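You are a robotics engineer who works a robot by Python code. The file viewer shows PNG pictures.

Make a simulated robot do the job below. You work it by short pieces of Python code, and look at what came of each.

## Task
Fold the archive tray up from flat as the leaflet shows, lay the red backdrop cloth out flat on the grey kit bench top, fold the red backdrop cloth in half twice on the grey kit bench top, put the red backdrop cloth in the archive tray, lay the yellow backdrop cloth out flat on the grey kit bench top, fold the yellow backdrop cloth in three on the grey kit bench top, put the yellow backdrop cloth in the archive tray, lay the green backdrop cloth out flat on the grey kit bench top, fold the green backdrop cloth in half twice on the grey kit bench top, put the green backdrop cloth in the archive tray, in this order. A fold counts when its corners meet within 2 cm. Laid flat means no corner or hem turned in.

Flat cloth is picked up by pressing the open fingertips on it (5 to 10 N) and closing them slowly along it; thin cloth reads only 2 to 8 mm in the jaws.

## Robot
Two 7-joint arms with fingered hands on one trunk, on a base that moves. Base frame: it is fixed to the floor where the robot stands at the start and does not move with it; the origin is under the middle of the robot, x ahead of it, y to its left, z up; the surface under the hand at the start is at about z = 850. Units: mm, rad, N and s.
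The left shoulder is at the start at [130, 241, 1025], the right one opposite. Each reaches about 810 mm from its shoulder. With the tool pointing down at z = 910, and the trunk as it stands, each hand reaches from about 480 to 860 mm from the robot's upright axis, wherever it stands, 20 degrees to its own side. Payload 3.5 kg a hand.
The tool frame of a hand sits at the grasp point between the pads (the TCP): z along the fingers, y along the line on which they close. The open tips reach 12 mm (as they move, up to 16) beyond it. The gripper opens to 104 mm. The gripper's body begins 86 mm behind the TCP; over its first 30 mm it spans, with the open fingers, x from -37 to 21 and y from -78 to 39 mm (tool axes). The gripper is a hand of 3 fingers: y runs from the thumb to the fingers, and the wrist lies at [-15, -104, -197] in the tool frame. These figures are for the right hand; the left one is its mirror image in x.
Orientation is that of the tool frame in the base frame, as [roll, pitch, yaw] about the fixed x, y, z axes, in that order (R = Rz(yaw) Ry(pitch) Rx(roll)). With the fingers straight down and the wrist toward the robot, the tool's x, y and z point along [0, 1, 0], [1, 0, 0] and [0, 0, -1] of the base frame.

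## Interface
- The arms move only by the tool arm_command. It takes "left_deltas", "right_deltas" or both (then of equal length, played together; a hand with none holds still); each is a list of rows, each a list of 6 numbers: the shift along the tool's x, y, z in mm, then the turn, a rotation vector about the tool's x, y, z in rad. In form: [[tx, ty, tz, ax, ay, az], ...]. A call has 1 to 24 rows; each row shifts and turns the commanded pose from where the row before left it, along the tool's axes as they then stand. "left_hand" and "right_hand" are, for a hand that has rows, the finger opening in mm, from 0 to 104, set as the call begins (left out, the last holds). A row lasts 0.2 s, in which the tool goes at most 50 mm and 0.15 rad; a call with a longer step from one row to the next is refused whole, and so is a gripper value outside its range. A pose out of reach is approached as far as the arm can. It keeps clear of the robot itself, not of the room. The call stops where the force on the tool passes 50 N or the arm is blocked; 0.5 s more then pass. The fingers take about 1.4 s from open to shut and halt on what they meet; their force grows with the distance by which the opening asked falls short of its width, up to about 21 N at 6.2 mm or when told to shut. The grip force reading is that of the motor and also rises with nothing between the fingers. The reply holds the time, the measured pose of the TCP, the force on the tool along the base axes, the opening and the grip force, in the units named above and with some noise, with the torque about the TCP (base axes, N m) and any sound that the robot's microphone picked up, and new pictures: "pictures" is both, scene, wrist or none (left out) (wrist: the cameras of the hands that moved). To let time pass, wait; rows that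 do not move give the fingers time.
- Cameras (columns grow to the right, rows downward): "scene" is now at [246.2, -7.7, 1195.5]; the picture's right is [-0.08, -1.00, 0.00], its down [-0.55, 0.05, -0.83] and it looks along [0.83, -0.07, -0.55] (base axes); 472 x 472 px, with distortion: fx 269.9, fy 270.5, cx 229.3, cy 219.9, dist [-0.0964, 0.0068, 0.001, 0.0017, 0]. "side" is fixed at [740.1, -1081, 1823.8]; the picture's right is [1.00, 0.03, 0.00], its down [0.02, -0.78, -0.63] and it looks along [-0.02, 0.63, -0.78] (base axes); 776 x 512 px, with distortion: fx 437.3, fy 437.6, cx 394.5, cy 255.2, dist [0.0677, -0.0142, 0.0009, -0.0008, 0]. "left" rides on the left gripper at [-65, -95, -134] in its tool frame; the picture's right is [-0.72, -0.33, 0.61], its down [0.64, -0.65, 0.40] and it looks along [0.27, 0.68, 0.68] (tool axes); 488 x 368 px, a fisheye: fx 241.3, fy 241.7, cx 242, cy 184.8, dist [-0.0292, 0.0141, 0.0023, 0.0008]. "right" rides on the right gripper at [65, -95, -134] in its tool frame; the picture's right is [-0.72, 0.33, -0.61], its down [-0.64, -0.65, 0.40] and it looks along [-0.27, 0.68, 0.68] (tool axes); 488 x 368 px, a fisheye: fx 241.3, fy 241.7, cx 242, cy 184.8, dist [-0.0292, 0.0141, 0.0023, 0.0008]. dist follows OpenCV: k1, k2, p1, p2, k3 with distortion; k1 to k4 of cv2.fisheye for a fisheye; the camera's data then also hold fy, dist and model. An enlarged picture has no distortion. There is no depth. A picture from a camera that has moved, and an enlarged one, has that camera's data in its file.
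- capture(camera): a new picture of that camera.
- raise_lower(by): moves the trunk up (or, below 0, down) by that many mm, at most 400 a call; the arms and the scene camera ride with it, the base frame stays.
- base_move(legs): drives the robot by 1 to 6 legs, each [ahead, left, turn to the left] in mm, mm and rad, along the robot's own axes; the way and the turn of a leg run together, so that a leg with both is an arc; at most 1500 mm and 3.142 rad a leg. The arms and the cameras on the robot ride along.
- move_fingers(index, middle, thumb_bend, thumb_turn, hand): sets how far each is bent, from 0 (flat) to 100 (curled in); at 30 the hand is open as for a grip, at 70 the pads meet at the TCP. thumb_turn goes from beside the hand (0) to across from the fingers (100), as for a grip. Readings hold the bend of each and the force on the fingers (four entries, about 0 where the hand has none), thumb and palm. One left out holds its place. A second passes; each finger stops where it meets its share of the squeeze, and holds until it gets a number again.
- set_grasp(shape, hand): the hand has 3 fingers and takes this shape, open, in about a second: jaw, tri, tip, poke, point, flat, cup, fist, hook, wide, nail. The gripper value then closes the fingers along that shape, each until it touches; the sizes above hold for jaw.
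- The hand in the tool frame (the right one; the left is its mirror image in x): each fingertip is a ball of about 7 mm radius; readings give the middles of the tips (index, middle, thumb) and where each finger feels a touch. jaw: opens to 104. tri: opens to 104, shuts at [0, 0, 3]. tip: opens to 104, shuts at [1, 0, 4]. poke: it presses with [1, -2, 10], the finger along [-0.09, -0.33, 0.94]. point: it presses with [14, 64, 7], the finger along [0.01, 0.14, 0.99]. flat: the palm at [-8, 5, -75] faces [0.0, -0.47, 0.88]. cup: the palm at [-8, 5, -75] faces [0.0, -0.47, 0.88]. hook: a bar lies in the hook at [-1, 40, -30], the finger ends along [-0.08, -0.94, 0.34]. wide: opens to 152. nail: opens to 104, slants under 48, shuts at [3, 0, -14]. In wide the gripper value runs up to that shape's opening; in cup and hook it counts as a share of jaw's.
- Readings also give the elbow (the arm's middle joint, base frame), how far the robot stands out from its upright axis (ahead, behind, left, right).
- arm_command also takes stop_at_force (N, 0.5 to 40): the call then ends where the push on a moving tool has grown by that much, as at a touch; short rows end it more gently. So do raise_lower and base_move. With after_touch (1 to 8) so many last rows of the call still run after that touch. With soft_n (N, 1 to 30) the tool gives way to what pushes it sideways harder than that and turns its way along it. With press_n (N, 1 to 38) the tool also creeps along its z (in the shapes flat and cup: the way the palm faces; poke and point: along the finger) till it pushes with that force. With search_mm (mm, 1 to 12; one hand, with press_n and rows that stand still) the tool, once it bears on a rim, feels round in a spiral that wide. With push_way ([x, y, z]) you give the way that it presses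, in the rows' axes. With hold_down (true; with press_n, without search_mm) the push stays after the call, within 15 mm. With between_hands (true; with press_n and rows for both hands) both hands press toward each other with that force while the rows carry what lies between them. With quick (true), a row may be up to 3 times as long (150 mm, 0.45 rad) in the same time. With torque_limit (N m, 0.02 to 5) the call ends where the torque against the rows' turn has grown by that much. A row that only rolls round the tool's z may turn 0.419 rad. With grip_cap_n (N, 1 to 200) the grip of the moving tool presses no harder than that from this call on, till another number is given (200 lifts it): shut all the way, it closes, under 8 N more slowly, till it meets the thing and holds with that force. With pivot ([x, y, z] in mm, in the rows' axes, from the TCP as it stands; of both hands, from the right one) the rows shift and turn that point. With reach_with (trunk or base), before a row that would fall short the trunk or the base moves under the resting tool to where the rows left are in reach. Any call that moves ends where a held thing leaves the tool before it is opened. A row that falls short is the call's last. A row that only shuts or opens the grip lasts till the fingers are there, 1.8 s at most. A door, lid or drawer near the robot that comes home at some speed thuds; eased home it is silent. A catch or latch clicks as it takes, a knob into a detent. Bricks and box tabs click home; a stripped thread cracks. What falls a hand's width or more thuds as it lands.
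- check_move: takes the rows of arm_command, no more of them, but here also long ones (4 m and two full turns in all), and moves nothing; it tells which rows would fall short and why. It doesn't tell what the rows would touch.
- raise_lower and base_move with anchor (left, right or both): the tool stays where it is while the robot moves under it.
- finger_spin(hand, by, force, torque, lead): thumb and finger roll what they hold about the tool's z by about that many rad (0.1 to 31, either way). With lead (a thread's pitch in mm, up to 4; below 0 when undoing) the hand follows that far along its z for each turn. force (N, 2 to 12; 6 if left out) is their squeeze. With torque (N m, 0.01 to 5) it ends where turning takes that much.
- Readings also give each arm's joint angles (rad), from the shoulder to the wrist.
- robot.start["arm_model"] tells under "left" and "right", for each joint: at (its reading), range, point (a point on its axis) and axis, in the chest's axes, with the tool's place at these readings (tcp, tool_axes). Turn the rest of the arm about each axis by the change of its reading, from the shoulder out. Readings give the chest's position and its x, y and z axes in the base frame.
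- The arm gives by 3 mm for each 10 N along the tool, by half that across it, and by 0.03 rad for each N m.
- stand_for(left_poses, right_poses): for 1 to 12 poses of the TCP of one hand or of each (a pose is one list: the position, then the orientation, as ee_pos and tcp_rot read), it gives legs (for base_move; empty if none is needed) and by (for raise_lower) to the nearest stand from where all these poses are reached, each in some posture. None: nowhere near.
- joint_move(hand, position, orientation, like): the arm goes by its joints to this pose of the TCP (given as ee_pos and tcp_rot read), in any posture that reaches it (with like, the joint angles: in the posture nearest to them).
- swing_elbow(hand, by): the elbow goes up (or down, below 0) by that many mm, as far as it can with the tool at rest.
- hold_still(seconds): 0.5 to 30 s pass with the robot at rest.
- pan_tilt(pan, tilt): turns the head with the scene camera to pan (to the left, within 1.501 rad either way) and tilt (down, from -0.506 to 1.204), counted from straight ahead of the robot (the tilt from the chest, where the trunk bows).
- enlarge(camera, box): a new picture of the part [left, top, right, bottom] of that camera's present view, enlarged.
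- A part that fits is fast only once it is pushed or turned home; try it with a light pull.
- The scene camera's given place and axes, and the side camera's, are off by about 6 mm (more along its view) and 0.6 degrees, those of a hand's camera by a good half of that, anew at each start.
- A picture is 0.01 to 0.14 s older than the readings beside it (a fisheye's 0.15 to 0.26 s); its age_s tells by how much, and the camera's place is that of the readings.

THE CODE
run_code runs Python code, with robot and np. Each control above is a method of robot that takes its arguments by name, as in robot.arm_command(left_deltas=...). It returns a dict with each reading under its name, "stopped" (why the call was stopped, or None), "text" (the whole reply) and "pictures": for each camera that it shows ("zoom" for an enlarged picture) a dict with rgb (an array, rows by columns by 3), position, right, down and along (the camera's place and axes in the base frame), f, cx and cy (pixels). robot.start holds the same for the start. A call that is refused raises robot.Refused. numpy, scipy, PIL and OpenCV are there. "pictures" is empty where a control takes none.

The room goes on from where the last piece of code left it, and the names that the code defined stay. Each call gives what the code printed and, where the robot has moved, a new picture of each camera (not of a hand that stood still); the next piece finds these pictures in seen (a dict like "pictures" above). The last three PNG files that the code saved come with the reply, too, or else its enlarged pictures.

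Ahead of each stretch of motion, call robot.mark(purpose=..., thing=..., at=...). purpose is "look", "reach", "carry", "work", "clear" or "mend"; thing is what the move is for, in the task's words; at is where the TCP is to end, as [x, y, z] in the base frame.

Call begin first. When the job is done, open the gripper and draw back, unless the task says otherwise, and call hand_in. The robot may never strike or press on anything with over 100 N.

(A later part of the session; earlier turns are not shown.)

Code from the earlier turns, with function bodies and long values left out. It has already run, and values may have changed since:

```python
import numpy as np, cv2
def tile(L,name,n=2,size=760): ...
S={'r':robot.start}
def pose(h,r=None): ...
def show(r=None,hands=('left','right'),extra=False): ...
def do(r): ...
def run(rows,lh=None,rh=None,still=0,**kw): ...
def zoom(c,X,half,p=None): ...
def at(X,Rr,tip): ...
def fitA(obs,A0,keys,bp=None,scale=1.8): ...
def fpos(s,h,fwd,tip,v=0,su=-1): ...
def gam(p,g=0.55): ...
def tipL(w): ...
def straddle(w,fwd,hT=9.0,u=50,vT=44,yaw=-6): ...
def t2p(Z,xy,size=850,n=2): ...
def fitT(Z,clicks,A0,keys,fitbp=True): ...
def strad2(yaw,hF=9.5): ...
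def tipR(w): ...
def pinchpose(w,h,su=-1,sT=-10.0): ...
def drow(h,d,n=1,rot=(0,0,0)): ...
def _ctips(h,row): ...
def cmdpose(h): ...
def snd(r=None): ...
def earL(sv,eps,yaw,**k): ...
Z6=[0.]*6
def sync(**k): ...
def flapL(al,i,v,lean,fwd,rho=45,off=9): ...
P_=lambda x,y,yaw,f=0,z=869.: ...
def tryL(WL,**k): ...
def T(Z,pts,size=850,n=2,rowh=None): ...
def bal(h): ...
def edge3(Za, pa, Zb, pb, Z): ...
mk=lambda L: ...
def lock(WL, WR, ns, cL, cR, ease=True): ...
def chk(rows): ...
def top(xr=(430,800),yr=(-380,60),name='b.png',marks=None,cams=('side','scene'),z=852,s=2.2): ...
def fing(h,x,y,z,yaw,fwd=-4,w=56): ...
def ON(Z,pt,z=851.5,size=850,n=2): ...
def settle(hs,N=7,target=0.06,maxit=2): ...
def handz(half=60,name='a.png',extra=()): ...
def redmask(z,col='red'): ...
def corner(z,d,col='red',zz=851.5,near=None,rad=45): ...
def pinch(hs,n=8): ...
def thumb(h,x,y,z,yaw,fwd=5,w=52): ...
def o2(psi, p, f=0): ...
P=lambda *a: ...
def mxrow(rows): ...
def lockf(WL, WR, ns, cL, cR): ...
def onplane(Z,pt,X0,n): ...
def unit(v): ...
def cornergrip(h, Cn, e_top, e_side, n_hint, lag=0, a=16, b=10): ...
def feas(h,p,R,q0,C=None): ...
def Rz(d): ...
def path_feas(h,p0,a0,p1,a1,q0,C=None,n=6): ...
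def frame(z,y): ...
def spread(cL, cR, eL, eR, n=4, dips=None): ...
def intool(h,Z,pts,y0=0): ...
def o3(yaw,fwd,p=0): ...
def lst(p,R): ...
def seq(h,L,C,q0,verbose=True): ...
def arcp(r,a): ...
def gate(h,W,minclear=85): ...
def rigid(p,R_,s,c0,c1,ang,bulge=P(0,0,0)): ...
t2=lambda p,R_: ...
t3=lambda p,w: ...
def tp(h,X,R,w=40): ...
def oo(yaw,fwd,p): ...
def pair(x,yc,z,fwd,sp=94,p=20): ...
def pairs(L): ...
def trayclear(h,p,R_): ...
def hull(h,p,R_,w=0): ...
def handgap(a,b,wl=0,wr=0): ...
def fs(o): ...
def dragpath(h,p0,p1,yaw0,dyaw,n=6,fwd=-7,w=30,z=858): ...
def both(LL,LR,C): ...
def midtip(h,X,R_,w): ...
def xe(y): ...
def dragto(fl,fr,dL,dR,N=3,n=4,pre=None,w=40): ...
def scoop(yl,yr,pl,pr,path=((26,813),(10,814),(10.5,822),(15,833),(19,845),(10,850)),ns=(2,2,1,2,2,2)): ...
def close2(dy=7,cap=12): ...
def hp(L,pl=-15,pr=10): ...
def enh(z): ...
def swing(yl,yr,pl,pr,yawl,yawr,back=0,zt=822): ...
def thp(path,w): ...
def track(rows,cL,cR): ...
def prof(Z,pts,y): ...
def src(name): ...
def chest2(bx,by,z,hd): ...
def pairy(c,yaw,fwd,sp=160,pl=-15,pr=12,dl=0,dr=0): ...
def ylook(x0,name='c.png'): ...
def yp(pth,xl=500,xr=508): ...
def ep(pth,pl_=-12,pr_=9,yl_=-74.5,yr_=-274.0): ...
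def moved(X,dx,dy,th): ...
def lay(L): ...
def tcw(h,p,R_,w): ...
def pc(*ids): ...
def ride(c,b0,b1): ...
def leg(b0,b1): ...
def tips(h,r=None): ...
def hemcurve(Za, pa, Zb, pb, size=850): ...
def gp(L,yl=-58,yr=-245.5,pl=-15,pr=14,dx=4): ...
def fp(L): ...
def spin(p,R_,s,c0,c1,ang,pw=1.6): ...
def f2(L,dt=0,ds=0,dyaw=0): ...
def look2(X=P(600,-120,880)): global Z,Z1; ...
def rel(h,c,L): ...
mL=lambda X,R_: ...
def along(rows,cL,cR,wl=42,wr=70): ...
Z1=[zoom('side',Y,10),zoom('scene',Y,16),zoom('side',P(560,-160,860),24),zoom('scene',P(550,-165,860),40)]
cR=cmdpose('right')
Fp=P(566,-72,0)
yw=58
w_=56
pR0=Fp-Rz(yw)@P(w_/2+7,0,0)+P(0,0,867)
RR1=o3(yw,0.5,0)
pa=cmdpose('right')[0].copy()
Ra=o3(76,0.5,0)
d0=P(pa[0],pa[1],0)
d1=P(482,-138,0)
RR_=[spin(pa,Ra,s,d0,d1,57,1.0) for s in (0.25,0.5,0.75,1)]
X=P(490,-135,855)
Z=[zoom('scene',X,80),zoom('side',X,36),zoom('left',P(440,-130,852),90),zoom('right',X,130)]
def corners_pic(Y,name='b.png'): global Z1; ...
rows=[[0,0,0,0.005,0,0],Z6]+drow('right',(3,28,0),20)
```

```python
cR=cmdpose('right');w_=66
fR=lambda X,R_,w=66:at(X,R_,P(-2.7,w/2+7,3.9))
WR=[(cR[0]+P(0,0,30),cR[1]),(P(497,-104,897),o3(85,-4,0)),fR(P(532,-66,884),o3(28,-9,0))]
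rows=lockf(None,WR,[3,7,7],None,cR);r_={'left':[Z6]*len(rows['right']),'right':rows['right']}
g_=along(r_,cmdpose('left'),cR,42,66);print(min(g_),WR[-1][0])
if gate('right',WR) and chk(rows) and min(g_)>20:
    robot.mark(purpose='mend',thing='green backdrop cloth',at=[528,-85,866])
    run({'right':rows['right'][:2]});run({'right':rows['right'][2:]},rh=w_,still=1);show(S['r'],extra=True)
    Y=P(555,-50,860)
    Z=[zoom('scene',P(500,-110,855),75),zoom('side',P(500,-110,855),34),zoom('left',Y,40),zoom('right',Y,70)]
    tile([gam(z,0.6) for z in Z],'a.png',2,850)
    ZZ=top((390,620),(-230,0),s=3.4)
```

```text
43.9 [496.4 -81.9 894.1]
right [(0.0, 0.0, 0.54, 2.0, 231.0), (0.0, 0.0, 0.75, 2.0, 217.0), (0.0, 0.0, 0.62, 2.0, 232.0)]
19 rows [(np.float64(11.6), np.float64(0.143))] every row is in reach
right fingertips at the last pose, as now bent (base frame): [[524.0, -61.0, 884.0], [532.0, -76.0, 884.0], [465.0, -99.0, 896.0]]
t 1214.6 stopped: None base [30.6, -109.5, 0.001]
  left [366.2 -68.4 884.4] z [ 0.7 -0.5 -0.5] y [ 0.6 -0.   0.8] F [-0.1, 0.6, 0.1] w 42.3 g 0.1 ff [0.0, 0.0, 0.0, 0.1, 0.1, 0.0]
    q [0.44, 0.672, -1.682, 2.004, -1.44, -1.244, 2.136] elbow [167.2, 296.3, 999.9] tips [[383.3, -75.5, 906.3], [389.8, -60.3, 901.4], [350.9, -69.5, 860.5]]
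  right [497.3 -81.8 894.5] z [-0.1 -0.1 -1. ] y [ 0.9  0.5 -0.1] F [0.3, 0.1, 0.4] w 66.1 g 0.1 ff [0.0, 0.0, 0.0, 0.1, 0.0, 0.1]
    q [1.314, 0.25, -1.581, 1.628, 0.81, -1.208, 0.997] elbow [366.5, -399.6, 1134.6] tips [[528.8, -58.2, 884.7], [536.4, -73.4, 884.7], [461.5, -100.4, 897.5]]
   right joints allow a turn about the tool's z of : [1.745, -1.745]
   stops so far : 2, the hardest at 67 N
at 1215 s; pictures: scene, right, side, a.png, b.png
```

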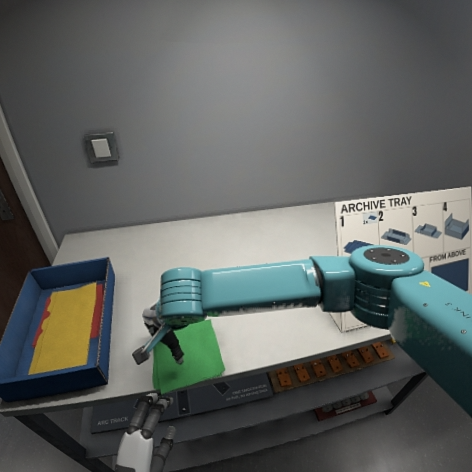

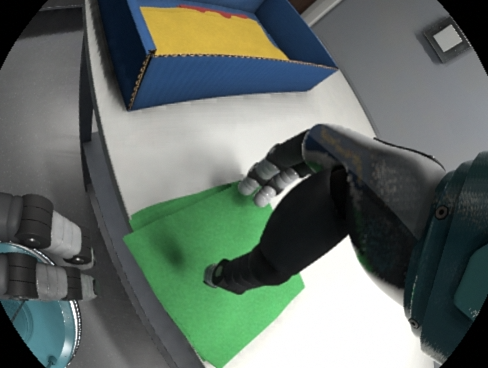

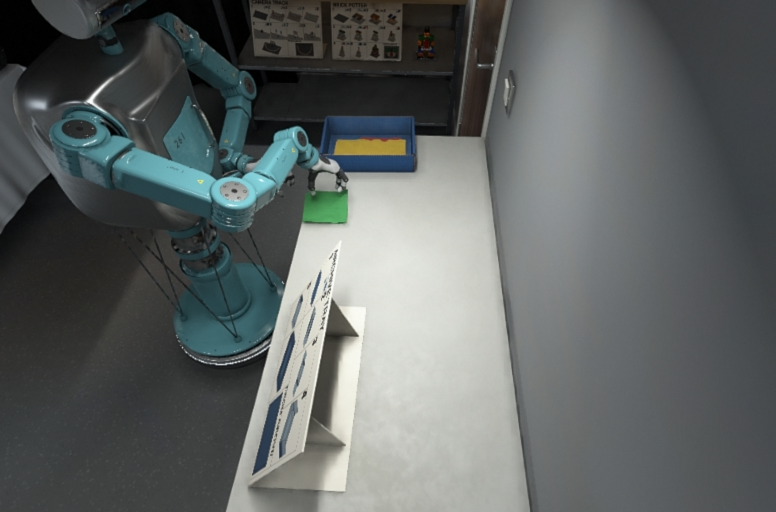

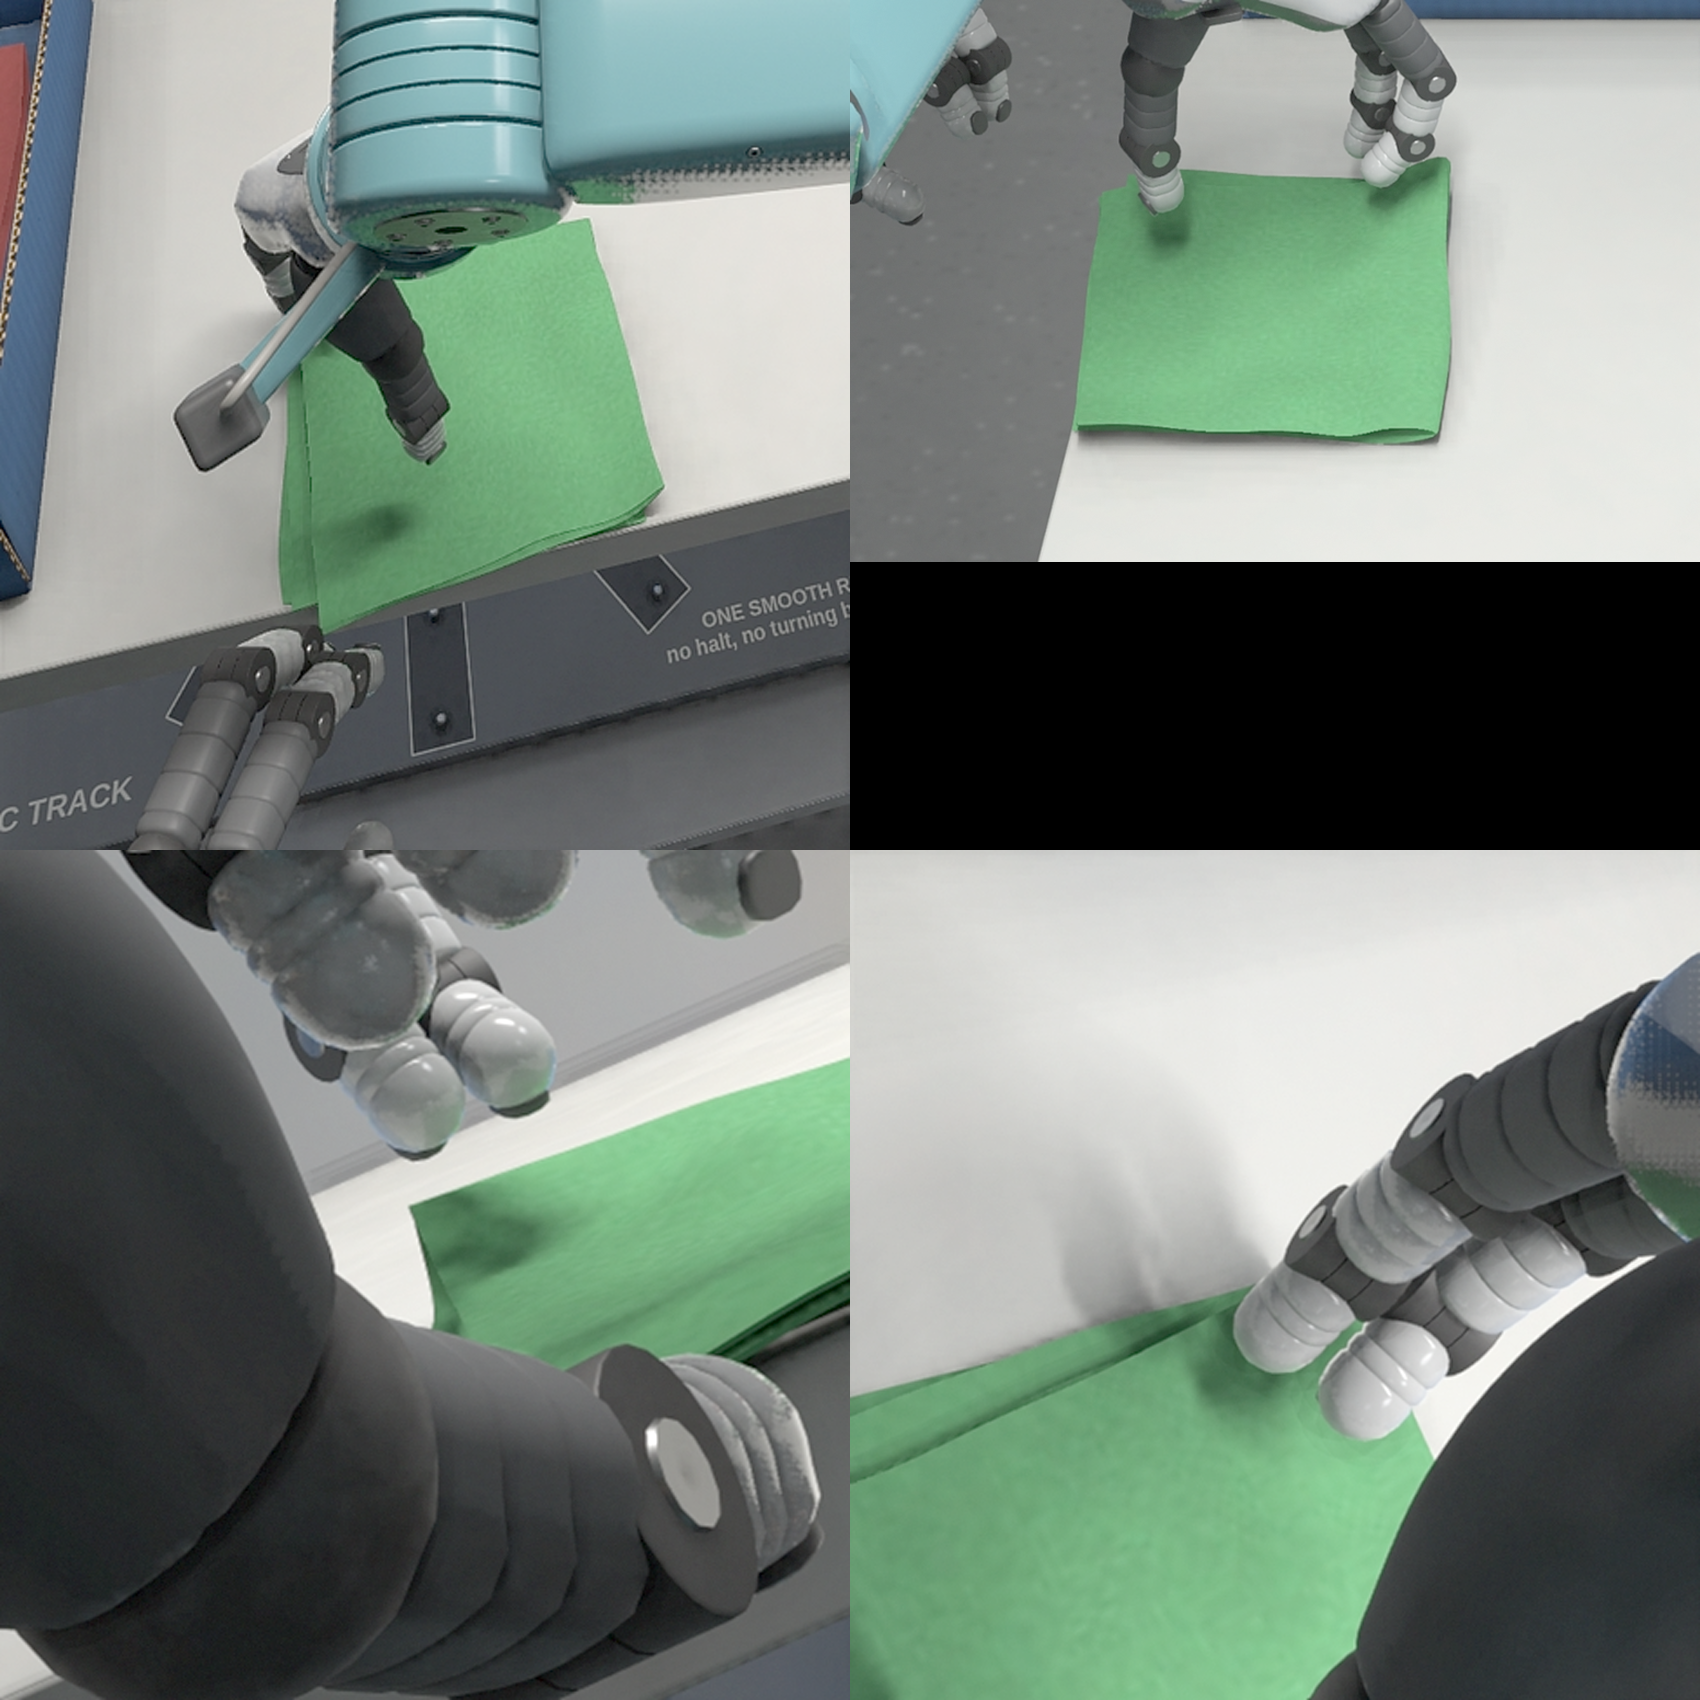

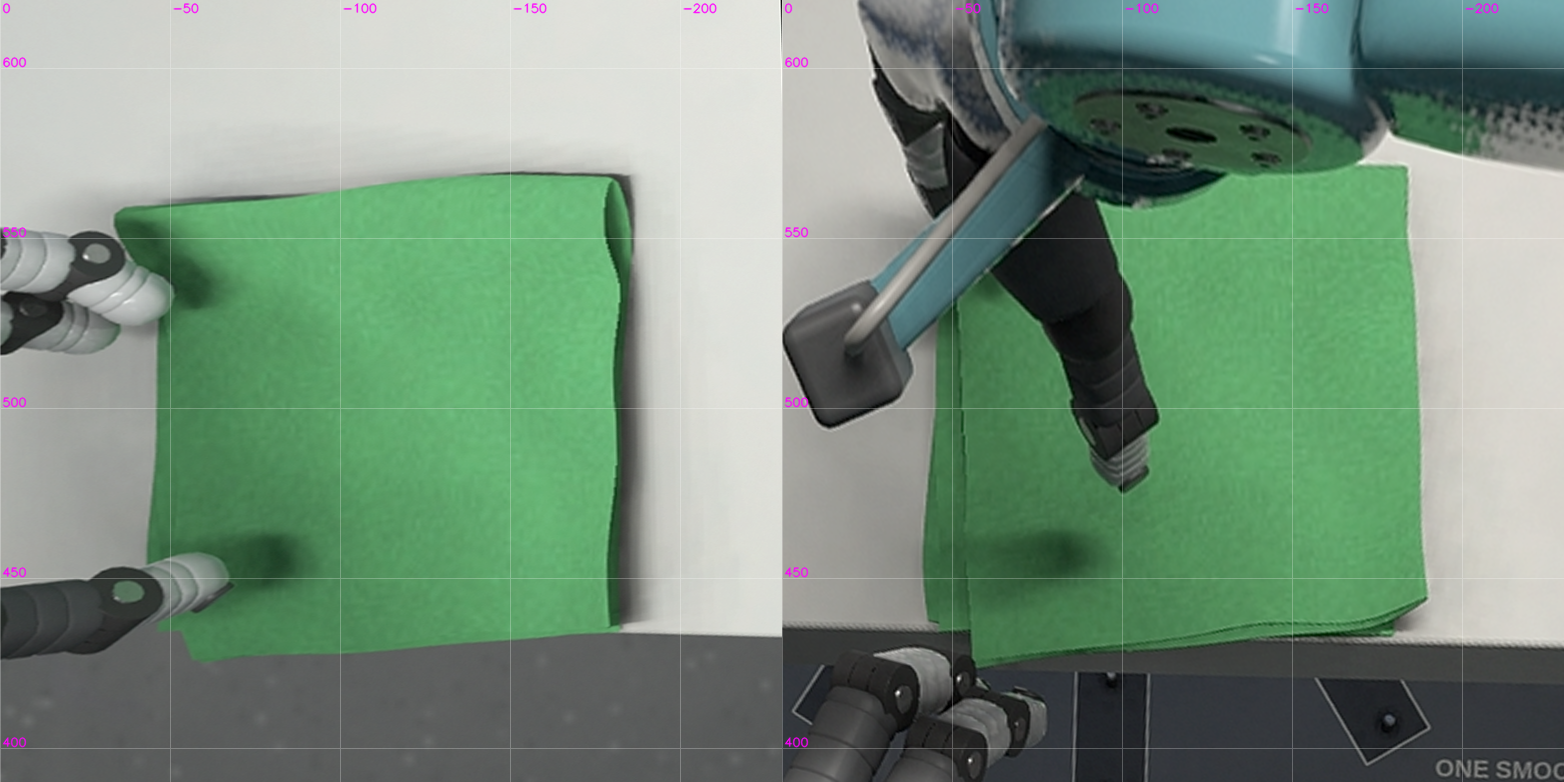

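```python
lt=T(Z,[(1445,158),(410,1207)])
cR=cmdpose('right');Rp=o3(14,-8,0)
WR=[fR(P(538,-66,876),o3(17,-8,0)),fR(P(546,-66,870),Rp),fR(P(554,-66,865),Rp),fR(P(561,-66,862),Rp)]
rows=lockf(None,WR,[3,2,3,3],None,cR)
if gate('right',WR) and chk(rows):
    run(rows,still=2);show(S['r'],extra=True)
    Y=P(555,-50,860)
    Z=[zoom('scene',P(500,-110,855),75),zoom('side',P(500,-110,855),34),zoom('right',P(435,-50,852),40),zoom('right',Y,70)]
    tile([gam(z,0.6) for z in Z],'a.png',2,850)
    ZZ=top((390,620),(-230,0),s=3.4)
```

```text
[559.8 -50.1 867.6] [0.5 0.5] [[556.8, -33.1], [780.6, -40.1]]
right [(0.0, 0.0, 0.6, 2.0, 238.0), (0.0, 0.0, 0.57, 2.0, 240.0), (0.0, 0.0, 0.56, 2.0, 241.0), (0.0, 0.0, 0.55, 2.0, 242.0)]
11 rows [(np.float64(5.1), np.float64(0.081))] every row is in reach
right fingertips at the last pose, as now bent (base frame): [[559.0, -57.0, 862.0], [563.0, -74.0, 862.0], [483.0, -82.0, 874.0]]
t 1217.3 stopped: None base [30.6, -109.5, 0.001]
  left [366.2 -68.6 884.3] z [ 0.7 -0.5 -0.5] y [ 0.6 -0.   0.8] F [0.1, 0.2, -0.1] w 42.3 g 0.1 ff [0.0, 0.0, 0.1, 0.0, 0.1, 0.1]
    q [0.44, 0.672, -1.682, 2.002, -1.44, -1.244, 2.136] elbow [167.2, 296.3, 999.9] tips [[383.3, -75.7, 906.2], [389.8, -60.5, 901.3], [350.9, -69.7, 860.4]]
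  right [523.  -71.7 873. ] z [-0.1 -0.  -1. ] y [ 1.   0.2 -0.1] F [-0.1, 0.9, 0.9] w 66.1 g 0.1 ff [0.0, 0.1, 0.0, 0.0, 0.1, 0.1]
    q [1.258, 0.152, -1.562, 1.466, 0.703, -1.257, 1.182] elbow [359.9, -368.5, 1122.0] tips [[559.4, -56.3, 863.8], [563.1, -72.8, 863.8], [483.8, -81.2, 875.4]]
   left_mean force : [-0.39, 0.36, -0.06]
   right_mean force : [0.03, -0.25, 0.09]
   right joints allow a turn about the tool's z of : [1.222, -1.571]
   stops so far : 2, the hardest at 67 N
at 1217 s; pictures: scene, right, side, a.png, b.png
```

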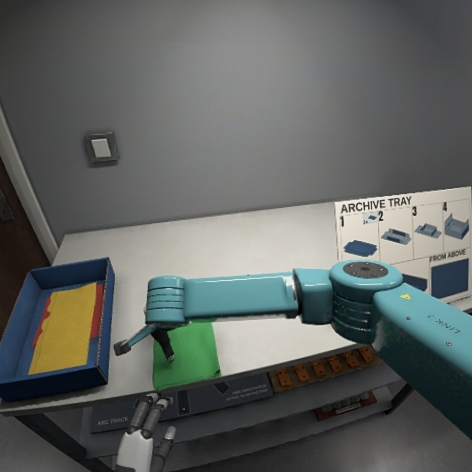

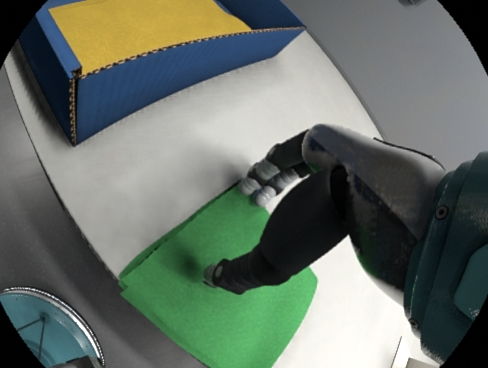

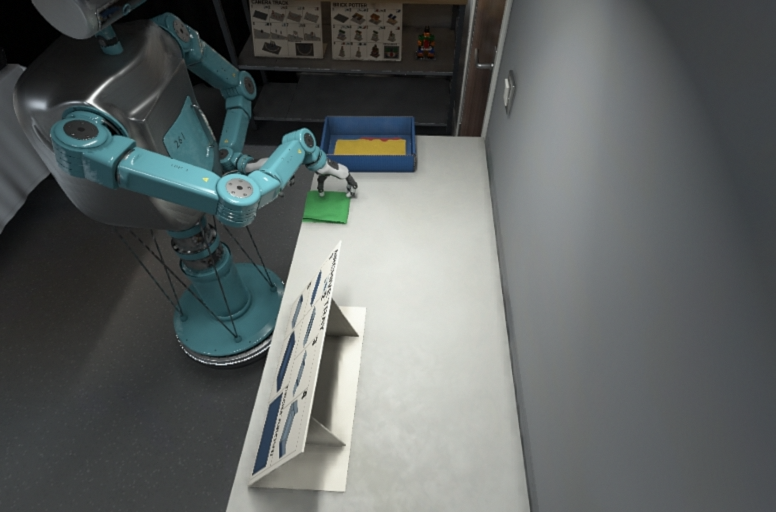

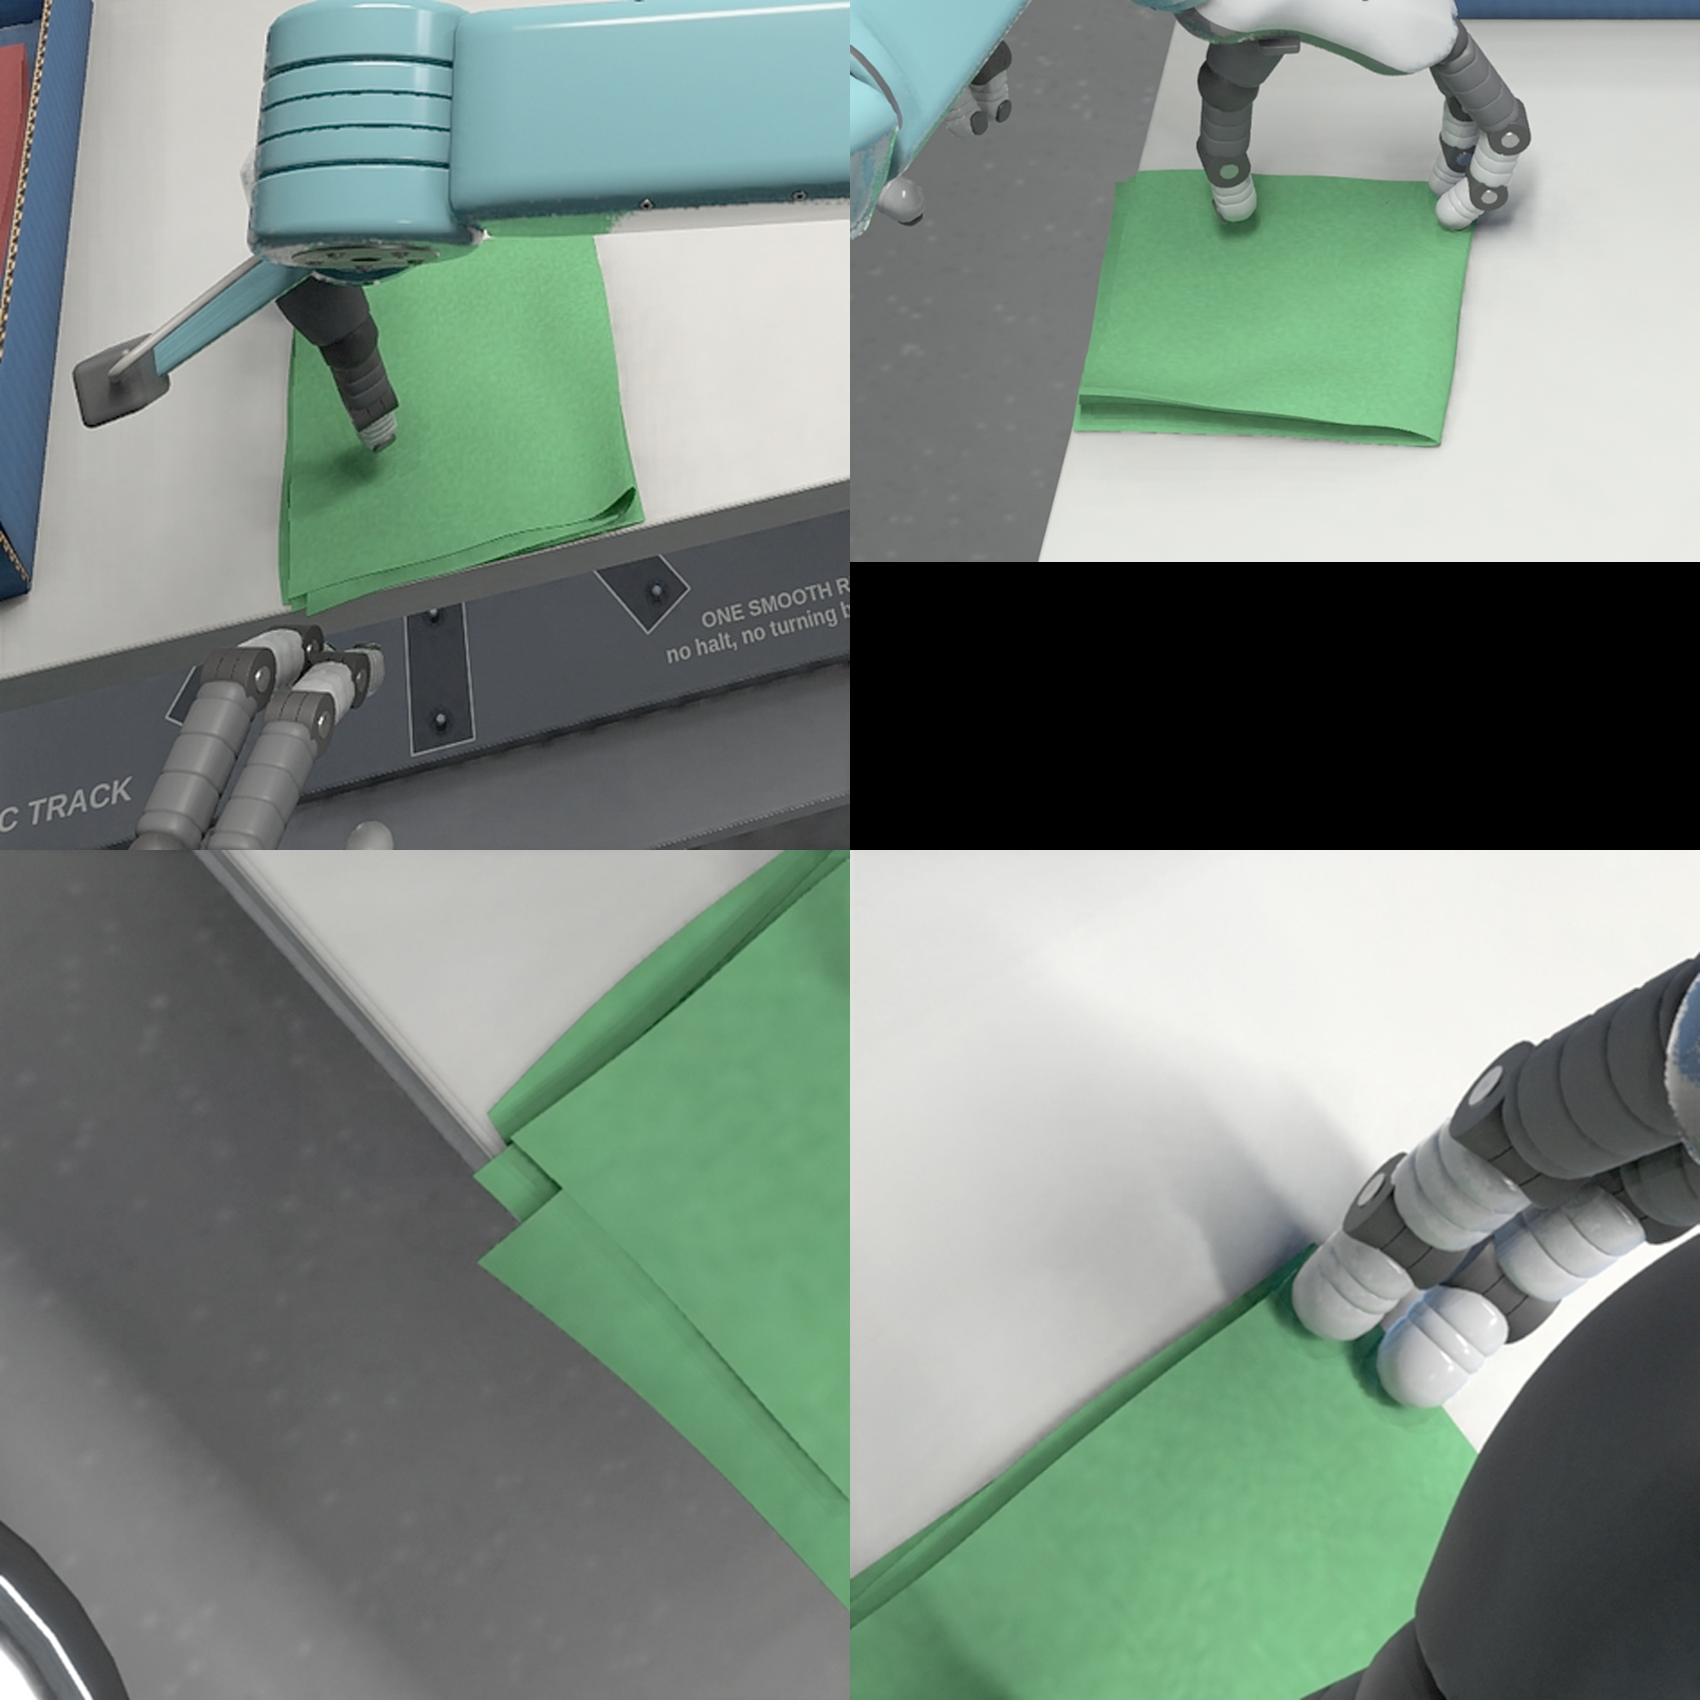

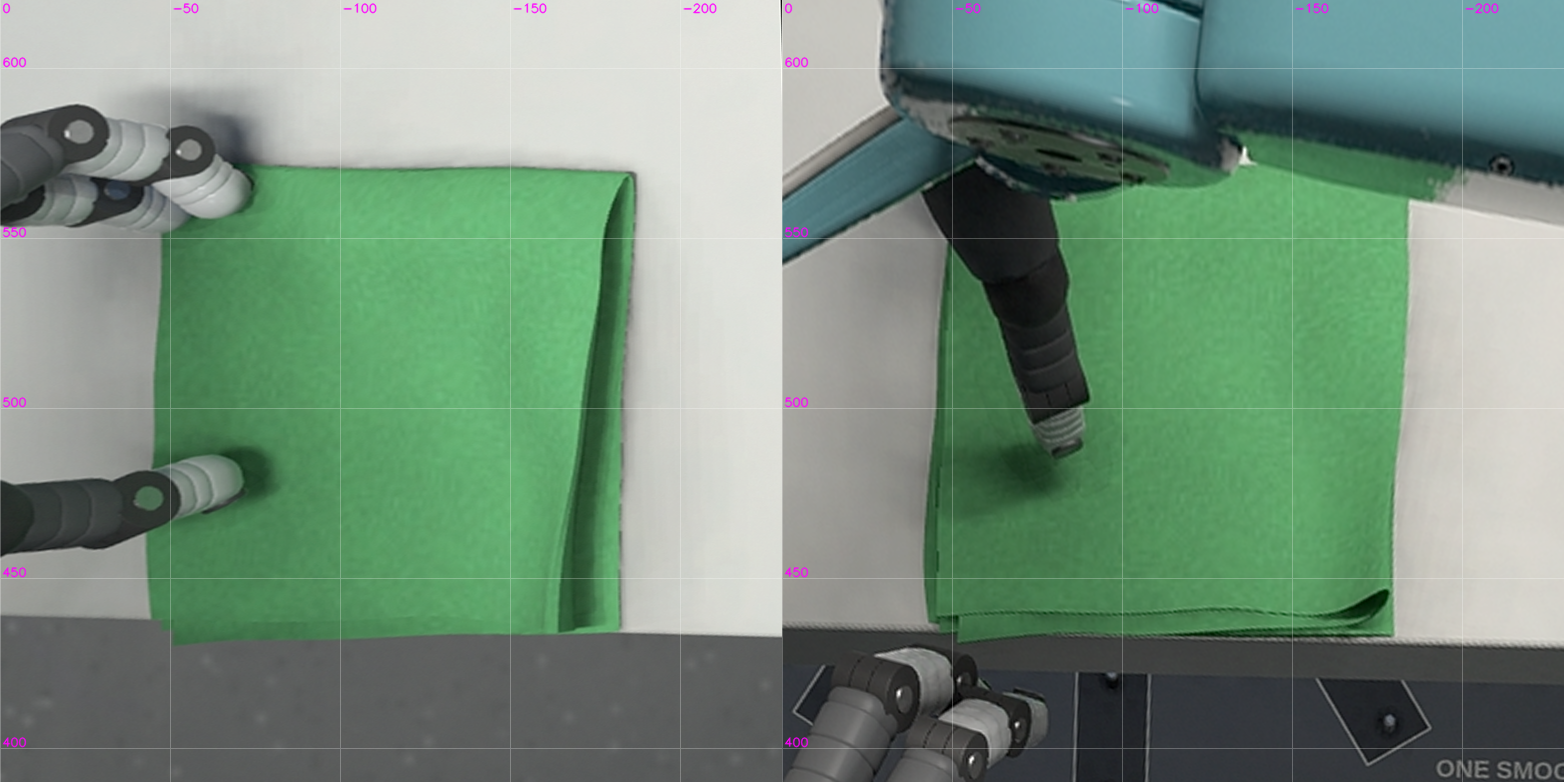

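```python
cR=cmdpose('right')
WR=[fR(P(560.5,-66,862),o3(14,0.6,0))]
rows=lockf(None,WR,[3],None,cR)
if chk(rows):
    robot.mark(purpose='carry',thing='green backdrop cloth',at=[493,-73,864])
    run(rows)
    do(robot.arm_command(right_deltas=[Z6]*3,press_n=4,hold_down=True));print(np.array(S['r']['right_wrist_torque'])@pose('right')[1],S['r']['right_contact_force'])
    run({'right':drow('right',(-28,0,0),7)},still=1,press_n=4,hold_down=True);show(S['r'],extra=True)
    Z=[zoom('scene',P(470,-110,855),80),zoom('side',P(480,-110,855),34),zoom('left',P(410,-110,848),110),zoom('right',P(420,-80,852),110)]
    tile([gam(z,0.6) for z in Z],'a.png',2,850)
    ZZ=top((380,610),(-230,0),s=3.4)
```

```text
3 rows [(np.float64(2.0), np.float64(0.05))] every row is in reach
right fingertips at the last pose, as now bent (base frame): [[558.0, -57.0, 862.0], [562.0, -74.0, 862.0], [481.0, -83.0, 862.0]]
[-0.1 -0.   0. ] [0.7, -0.4, 3.6]
t 1221.6 stopped: None base [30.6, -109.5, 0.001]
  left [366.1 -68.5 884.3] z [ 0.7 -0.5 -0.5] y [ 0.6 -0.   0.8] F [0.3, -0.5, -0.2] w 42.3 g 0.0 ff [0.1, 0.1, 0.0, 0.1, 0.0, 0.1]
    q [0.44, 0.672, -1.682, 2.002, -1.44, -1.244, 2.138] elbow [167.2, 296.3, 999.9] tips [[383.2, -75.6, 906.2], [389.7, -60.4, 901.3], [350.8, -69.6, 860.4]]
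  right [494.4 -73.6 863.6] z [ 0.  0. -1.] y [1.  0.2 0. ] F [2.0, 0.4, 4.6] w 65.0 g 0.1 ff [0.0, 0.0, 0.0, 0.0, 0.1, 0.0]
    q [1.196, 0.215, -1.634, 1.682, 0.435, -1.3, 1.389] elbow [350.5, -384.6, 1102.5] tips [[532.0, -58.5, 860.0], [535.4, -74.4, 860.4], [454.8, -84.1, 860.3]]
   right_still pressing with : 4
   right joints allow a turn about the tool's z of : [1.571, -0.873]
   stops so far : 2, the hardest at 67 N
at 1222 s; pictures: scene, right, side, a.png, b.png
```

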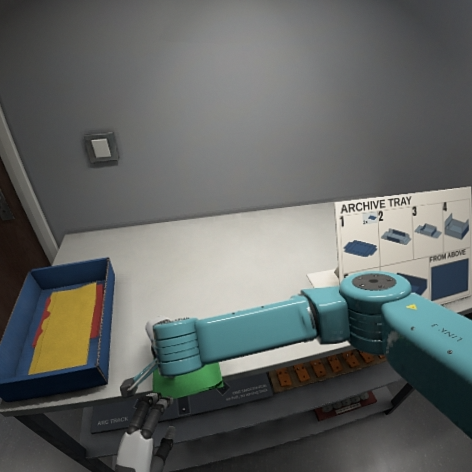

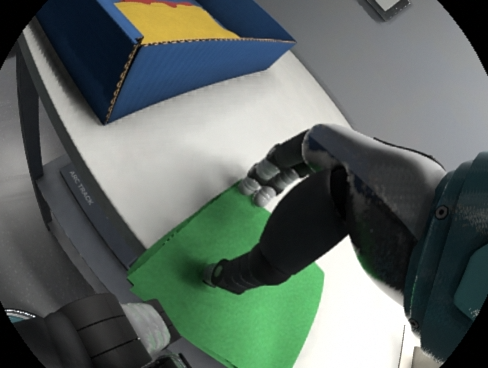

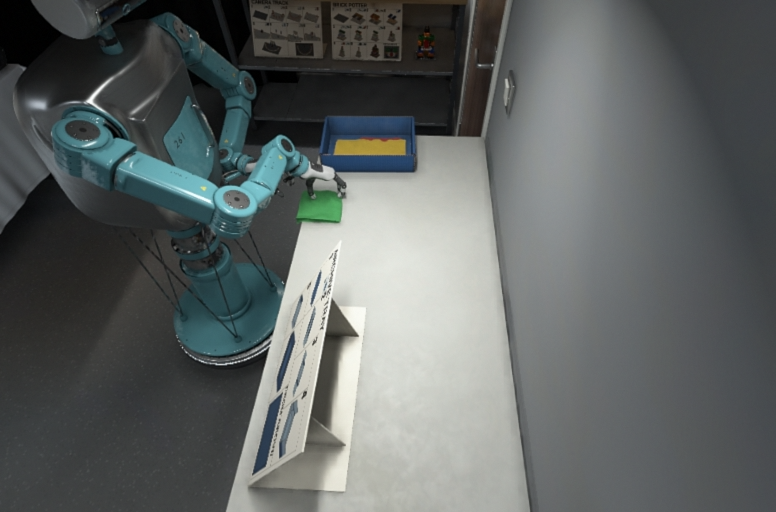

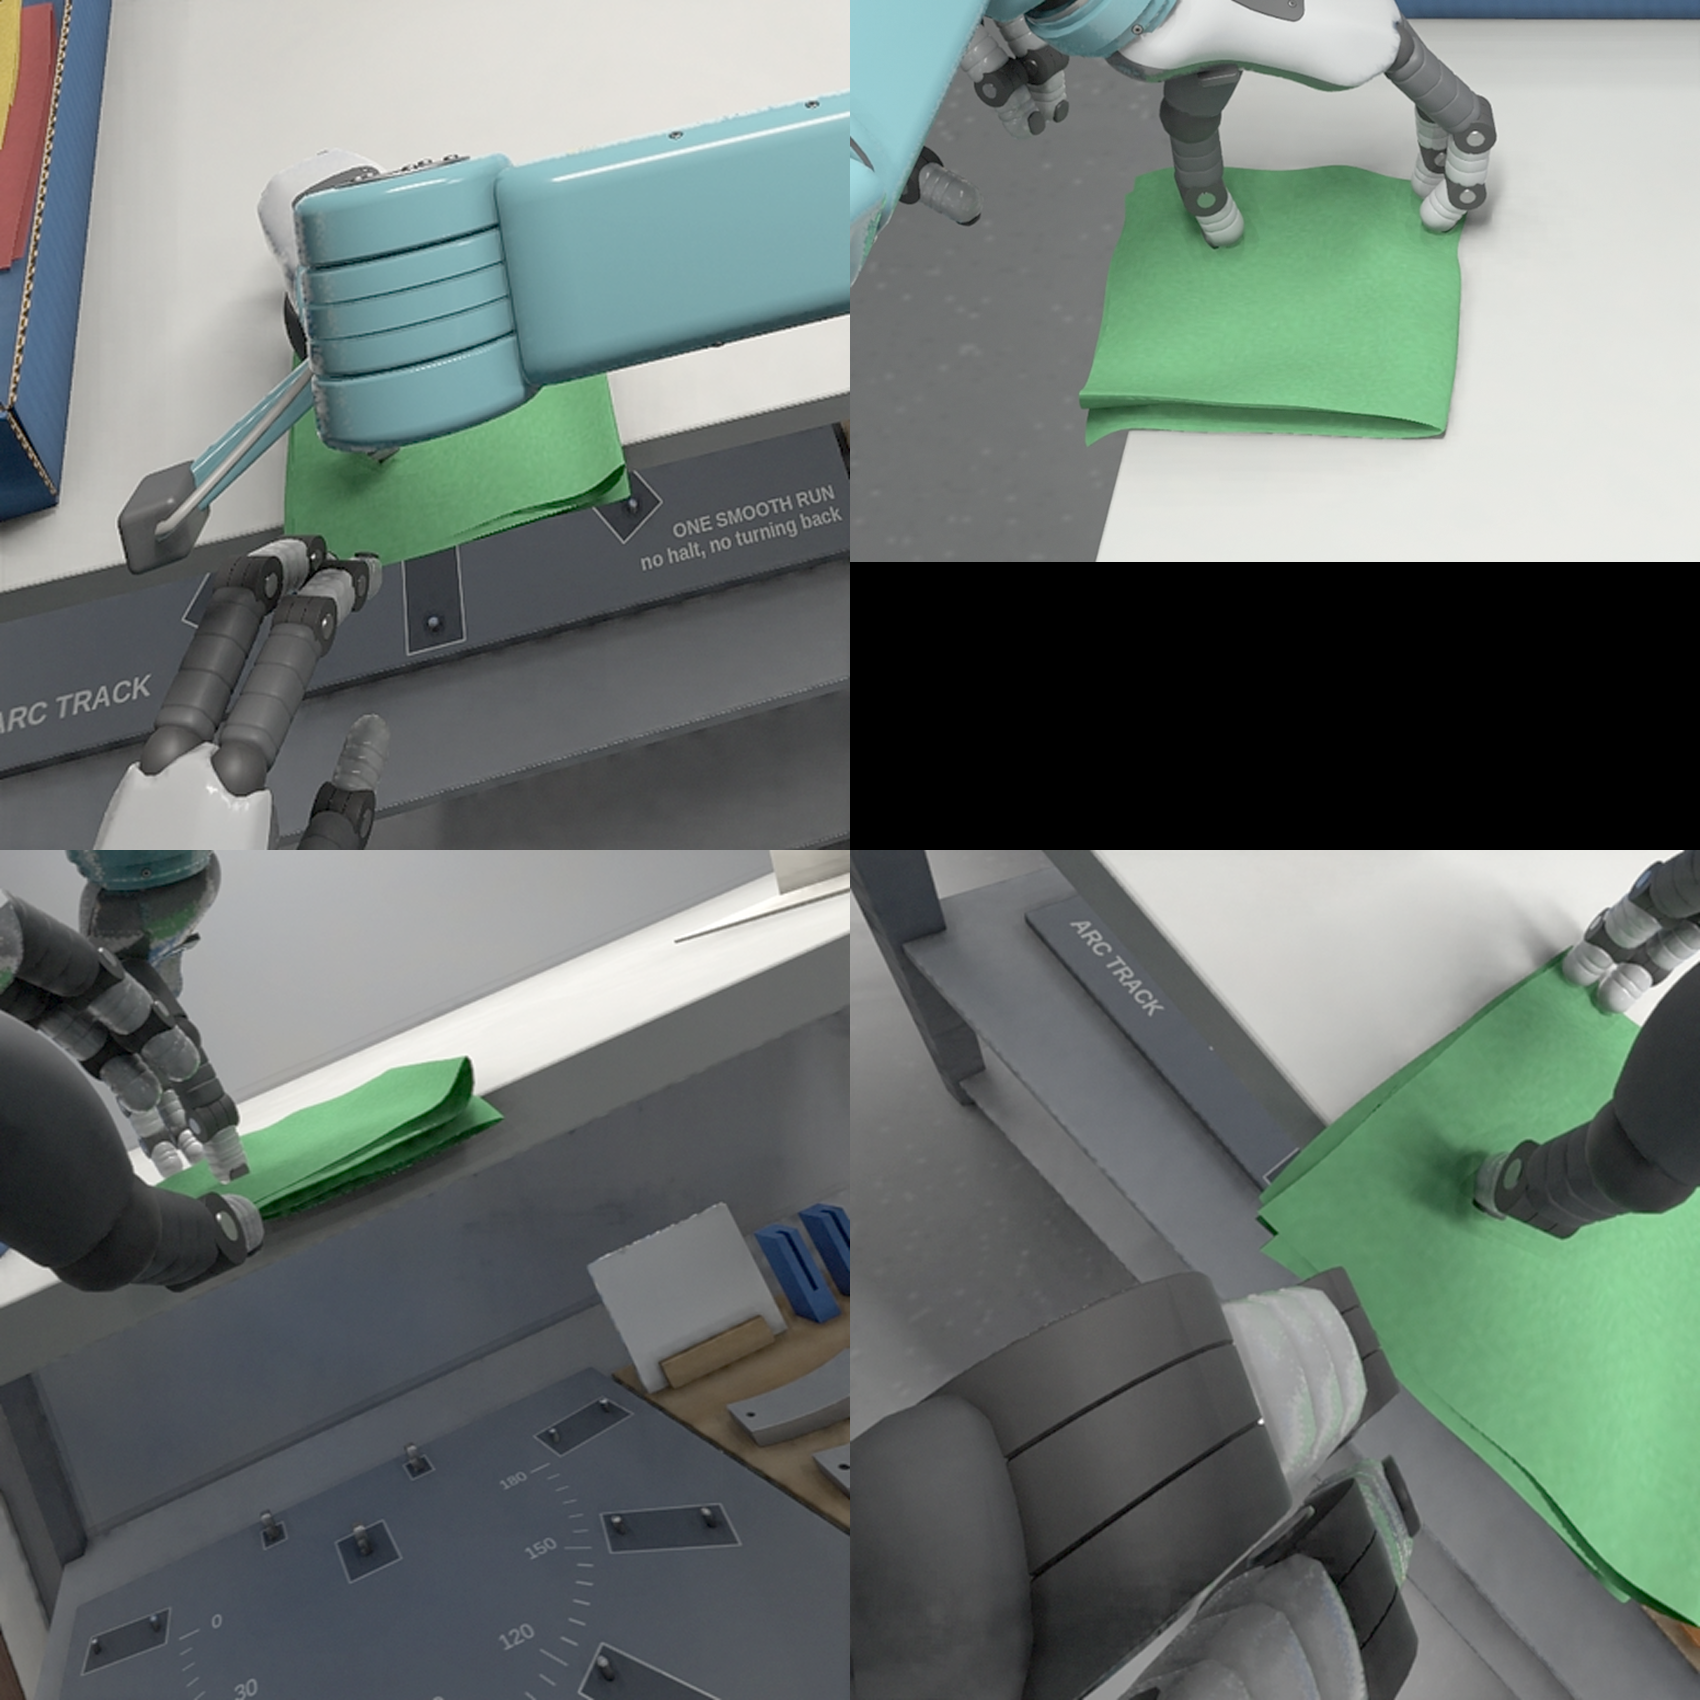

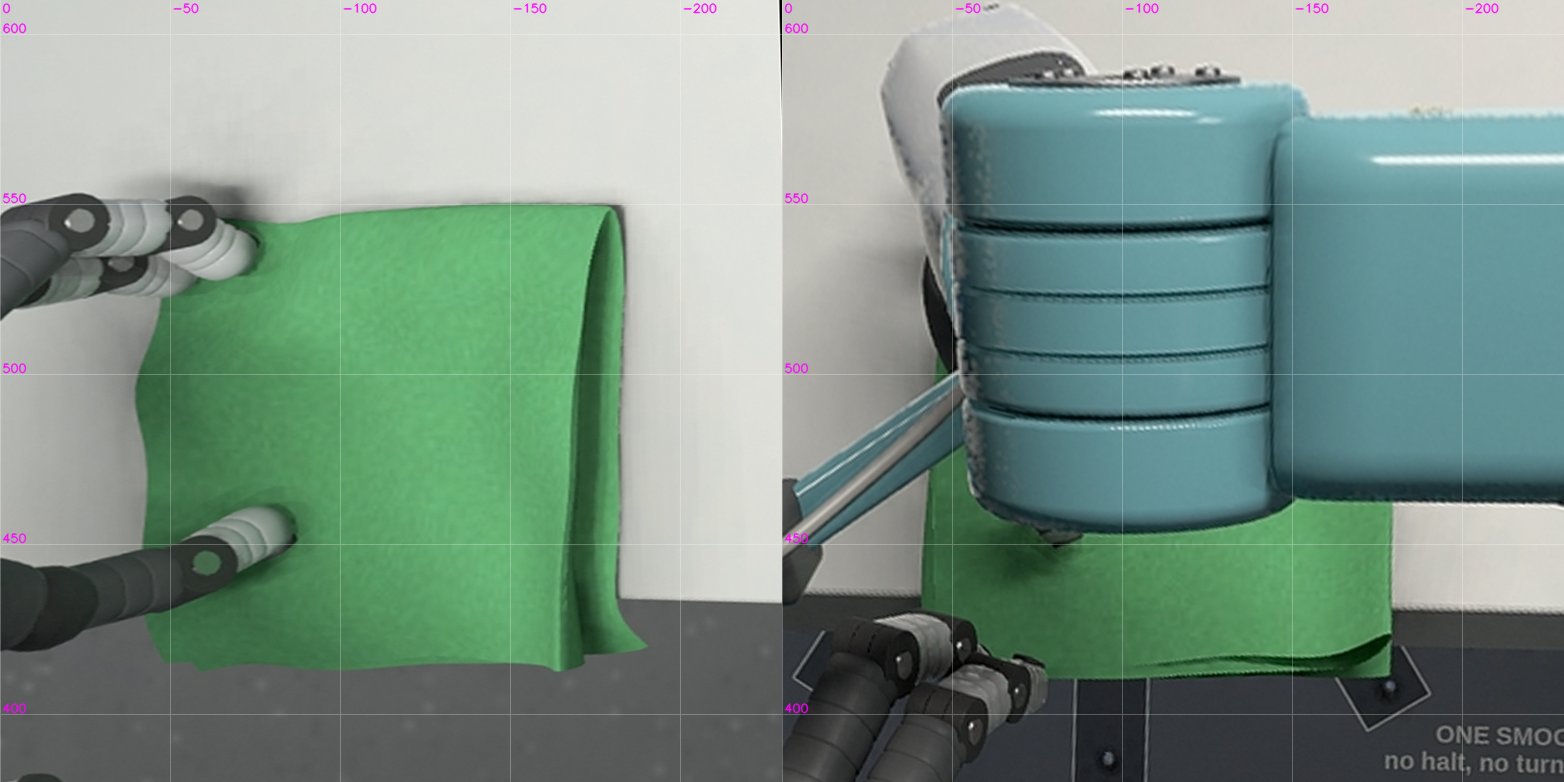

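```python
a=T(Z,[(1088,444),(629,497),(503,1119)]);print(xe(a[1])-a[0])
b=T(Z,[(1081,400),(623,465),(468,1057)]);print(xe(b[1])-b[0])
print(hemcurve(Z[0],[(629,497),(560,512),(500,528),(440,548),(385,562)],Z[2],[(503,1119),(440,1145),(370,1175),(300,1203),(262,1218)]))
for pt in [(1257,1219),(1260,1250),(1260,1198),(1265,1203)]: ON(Z,pt,849)
```

```text
[ 416.2 -178.7  840.2] [0.4 0.5 0.2] [[420.1, -188.5], [411.2, -178.1], [372.7, -157.4]]
15.877749105263263
[ 418.1 -177.9  864.6] [1.1 0.7 0.9] [[413.9, -166.6], [423.8, -178.4], [527.1, -230.0]]
13.971054458017818
[([415.6, -179.0, 840.4], 16.5, 0.6), ([416.0, -167.2, 840.8], 16.4, 0.1), ([416.5, -155.5, 841.0], 16.2, 0.1), ([416.8, -144.7, 841.2], 16.3, 0.3), ([416.7, -134.6, 841.5], 16.6, 0.3), ([416.7, -124.6, 841.6], 16.9, 0.1), ([415.9, -114.6, 842.3], 18.0, 0.4), ([415.1, -104.8, 842.8], 19.0, 0.0), ([414.8, -95.5, 843.3], 19.6, 0.1), ([414.8, -86.7, 843.7], 19.8, 0.1)]
[414.1 -45.  849. ]
[410.8 -50.3 849. ]
[417.1 -42.1 849. ]
[417.2 -43.6 849. ]
at 1222 s; pictures: none, as the robot has not moved
```

```python
rows=drow('right',(-5.5,0,0),3,rot=(0,0,np.radians(-2.8)))
run({'right':rows},still=1,press_n=4,hold_down=True);show(S['r'])
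Z=[zoom('scene',P(420,-110,850),50),zoom('side',P(450,-110,855),30),zoom('left',P(410,-130,848),70),zoom('right',P(412,-50,850),50)]
tile([gam(z,0.6) for z in Z],'a.png',2,850)
```

```text
t 1222.9 stopped: None base [30.6, -109.5, 0.001]
  left [366.  -68.6 884.4] z [ 0.7 -0.5 -0.5] y [ 0.6 -0.   0.8] F [-0.5, 0.3, -0.6] w 42.3 g 0.0 ff [0.0, 0.0, 0.1, 0.0, 0.0, 0.1]
  right [487.6 -72.3 864.5] z [ 0.  0. -1.] y [1.  0.2 0. ] F [1.2, 1.1, 5.0] w 67.5 g 0.0 ff [0.0, 0.0, 0.0, 0.1, 0.0, 0.0]
   right_still pressing with : 4
   right joints allow a turn about the tool's z of : [1.571, -1.047]
   stops so far : 2, the hardest at 67 N
at 1223 s; pictures: scene, right, side, a.png
```

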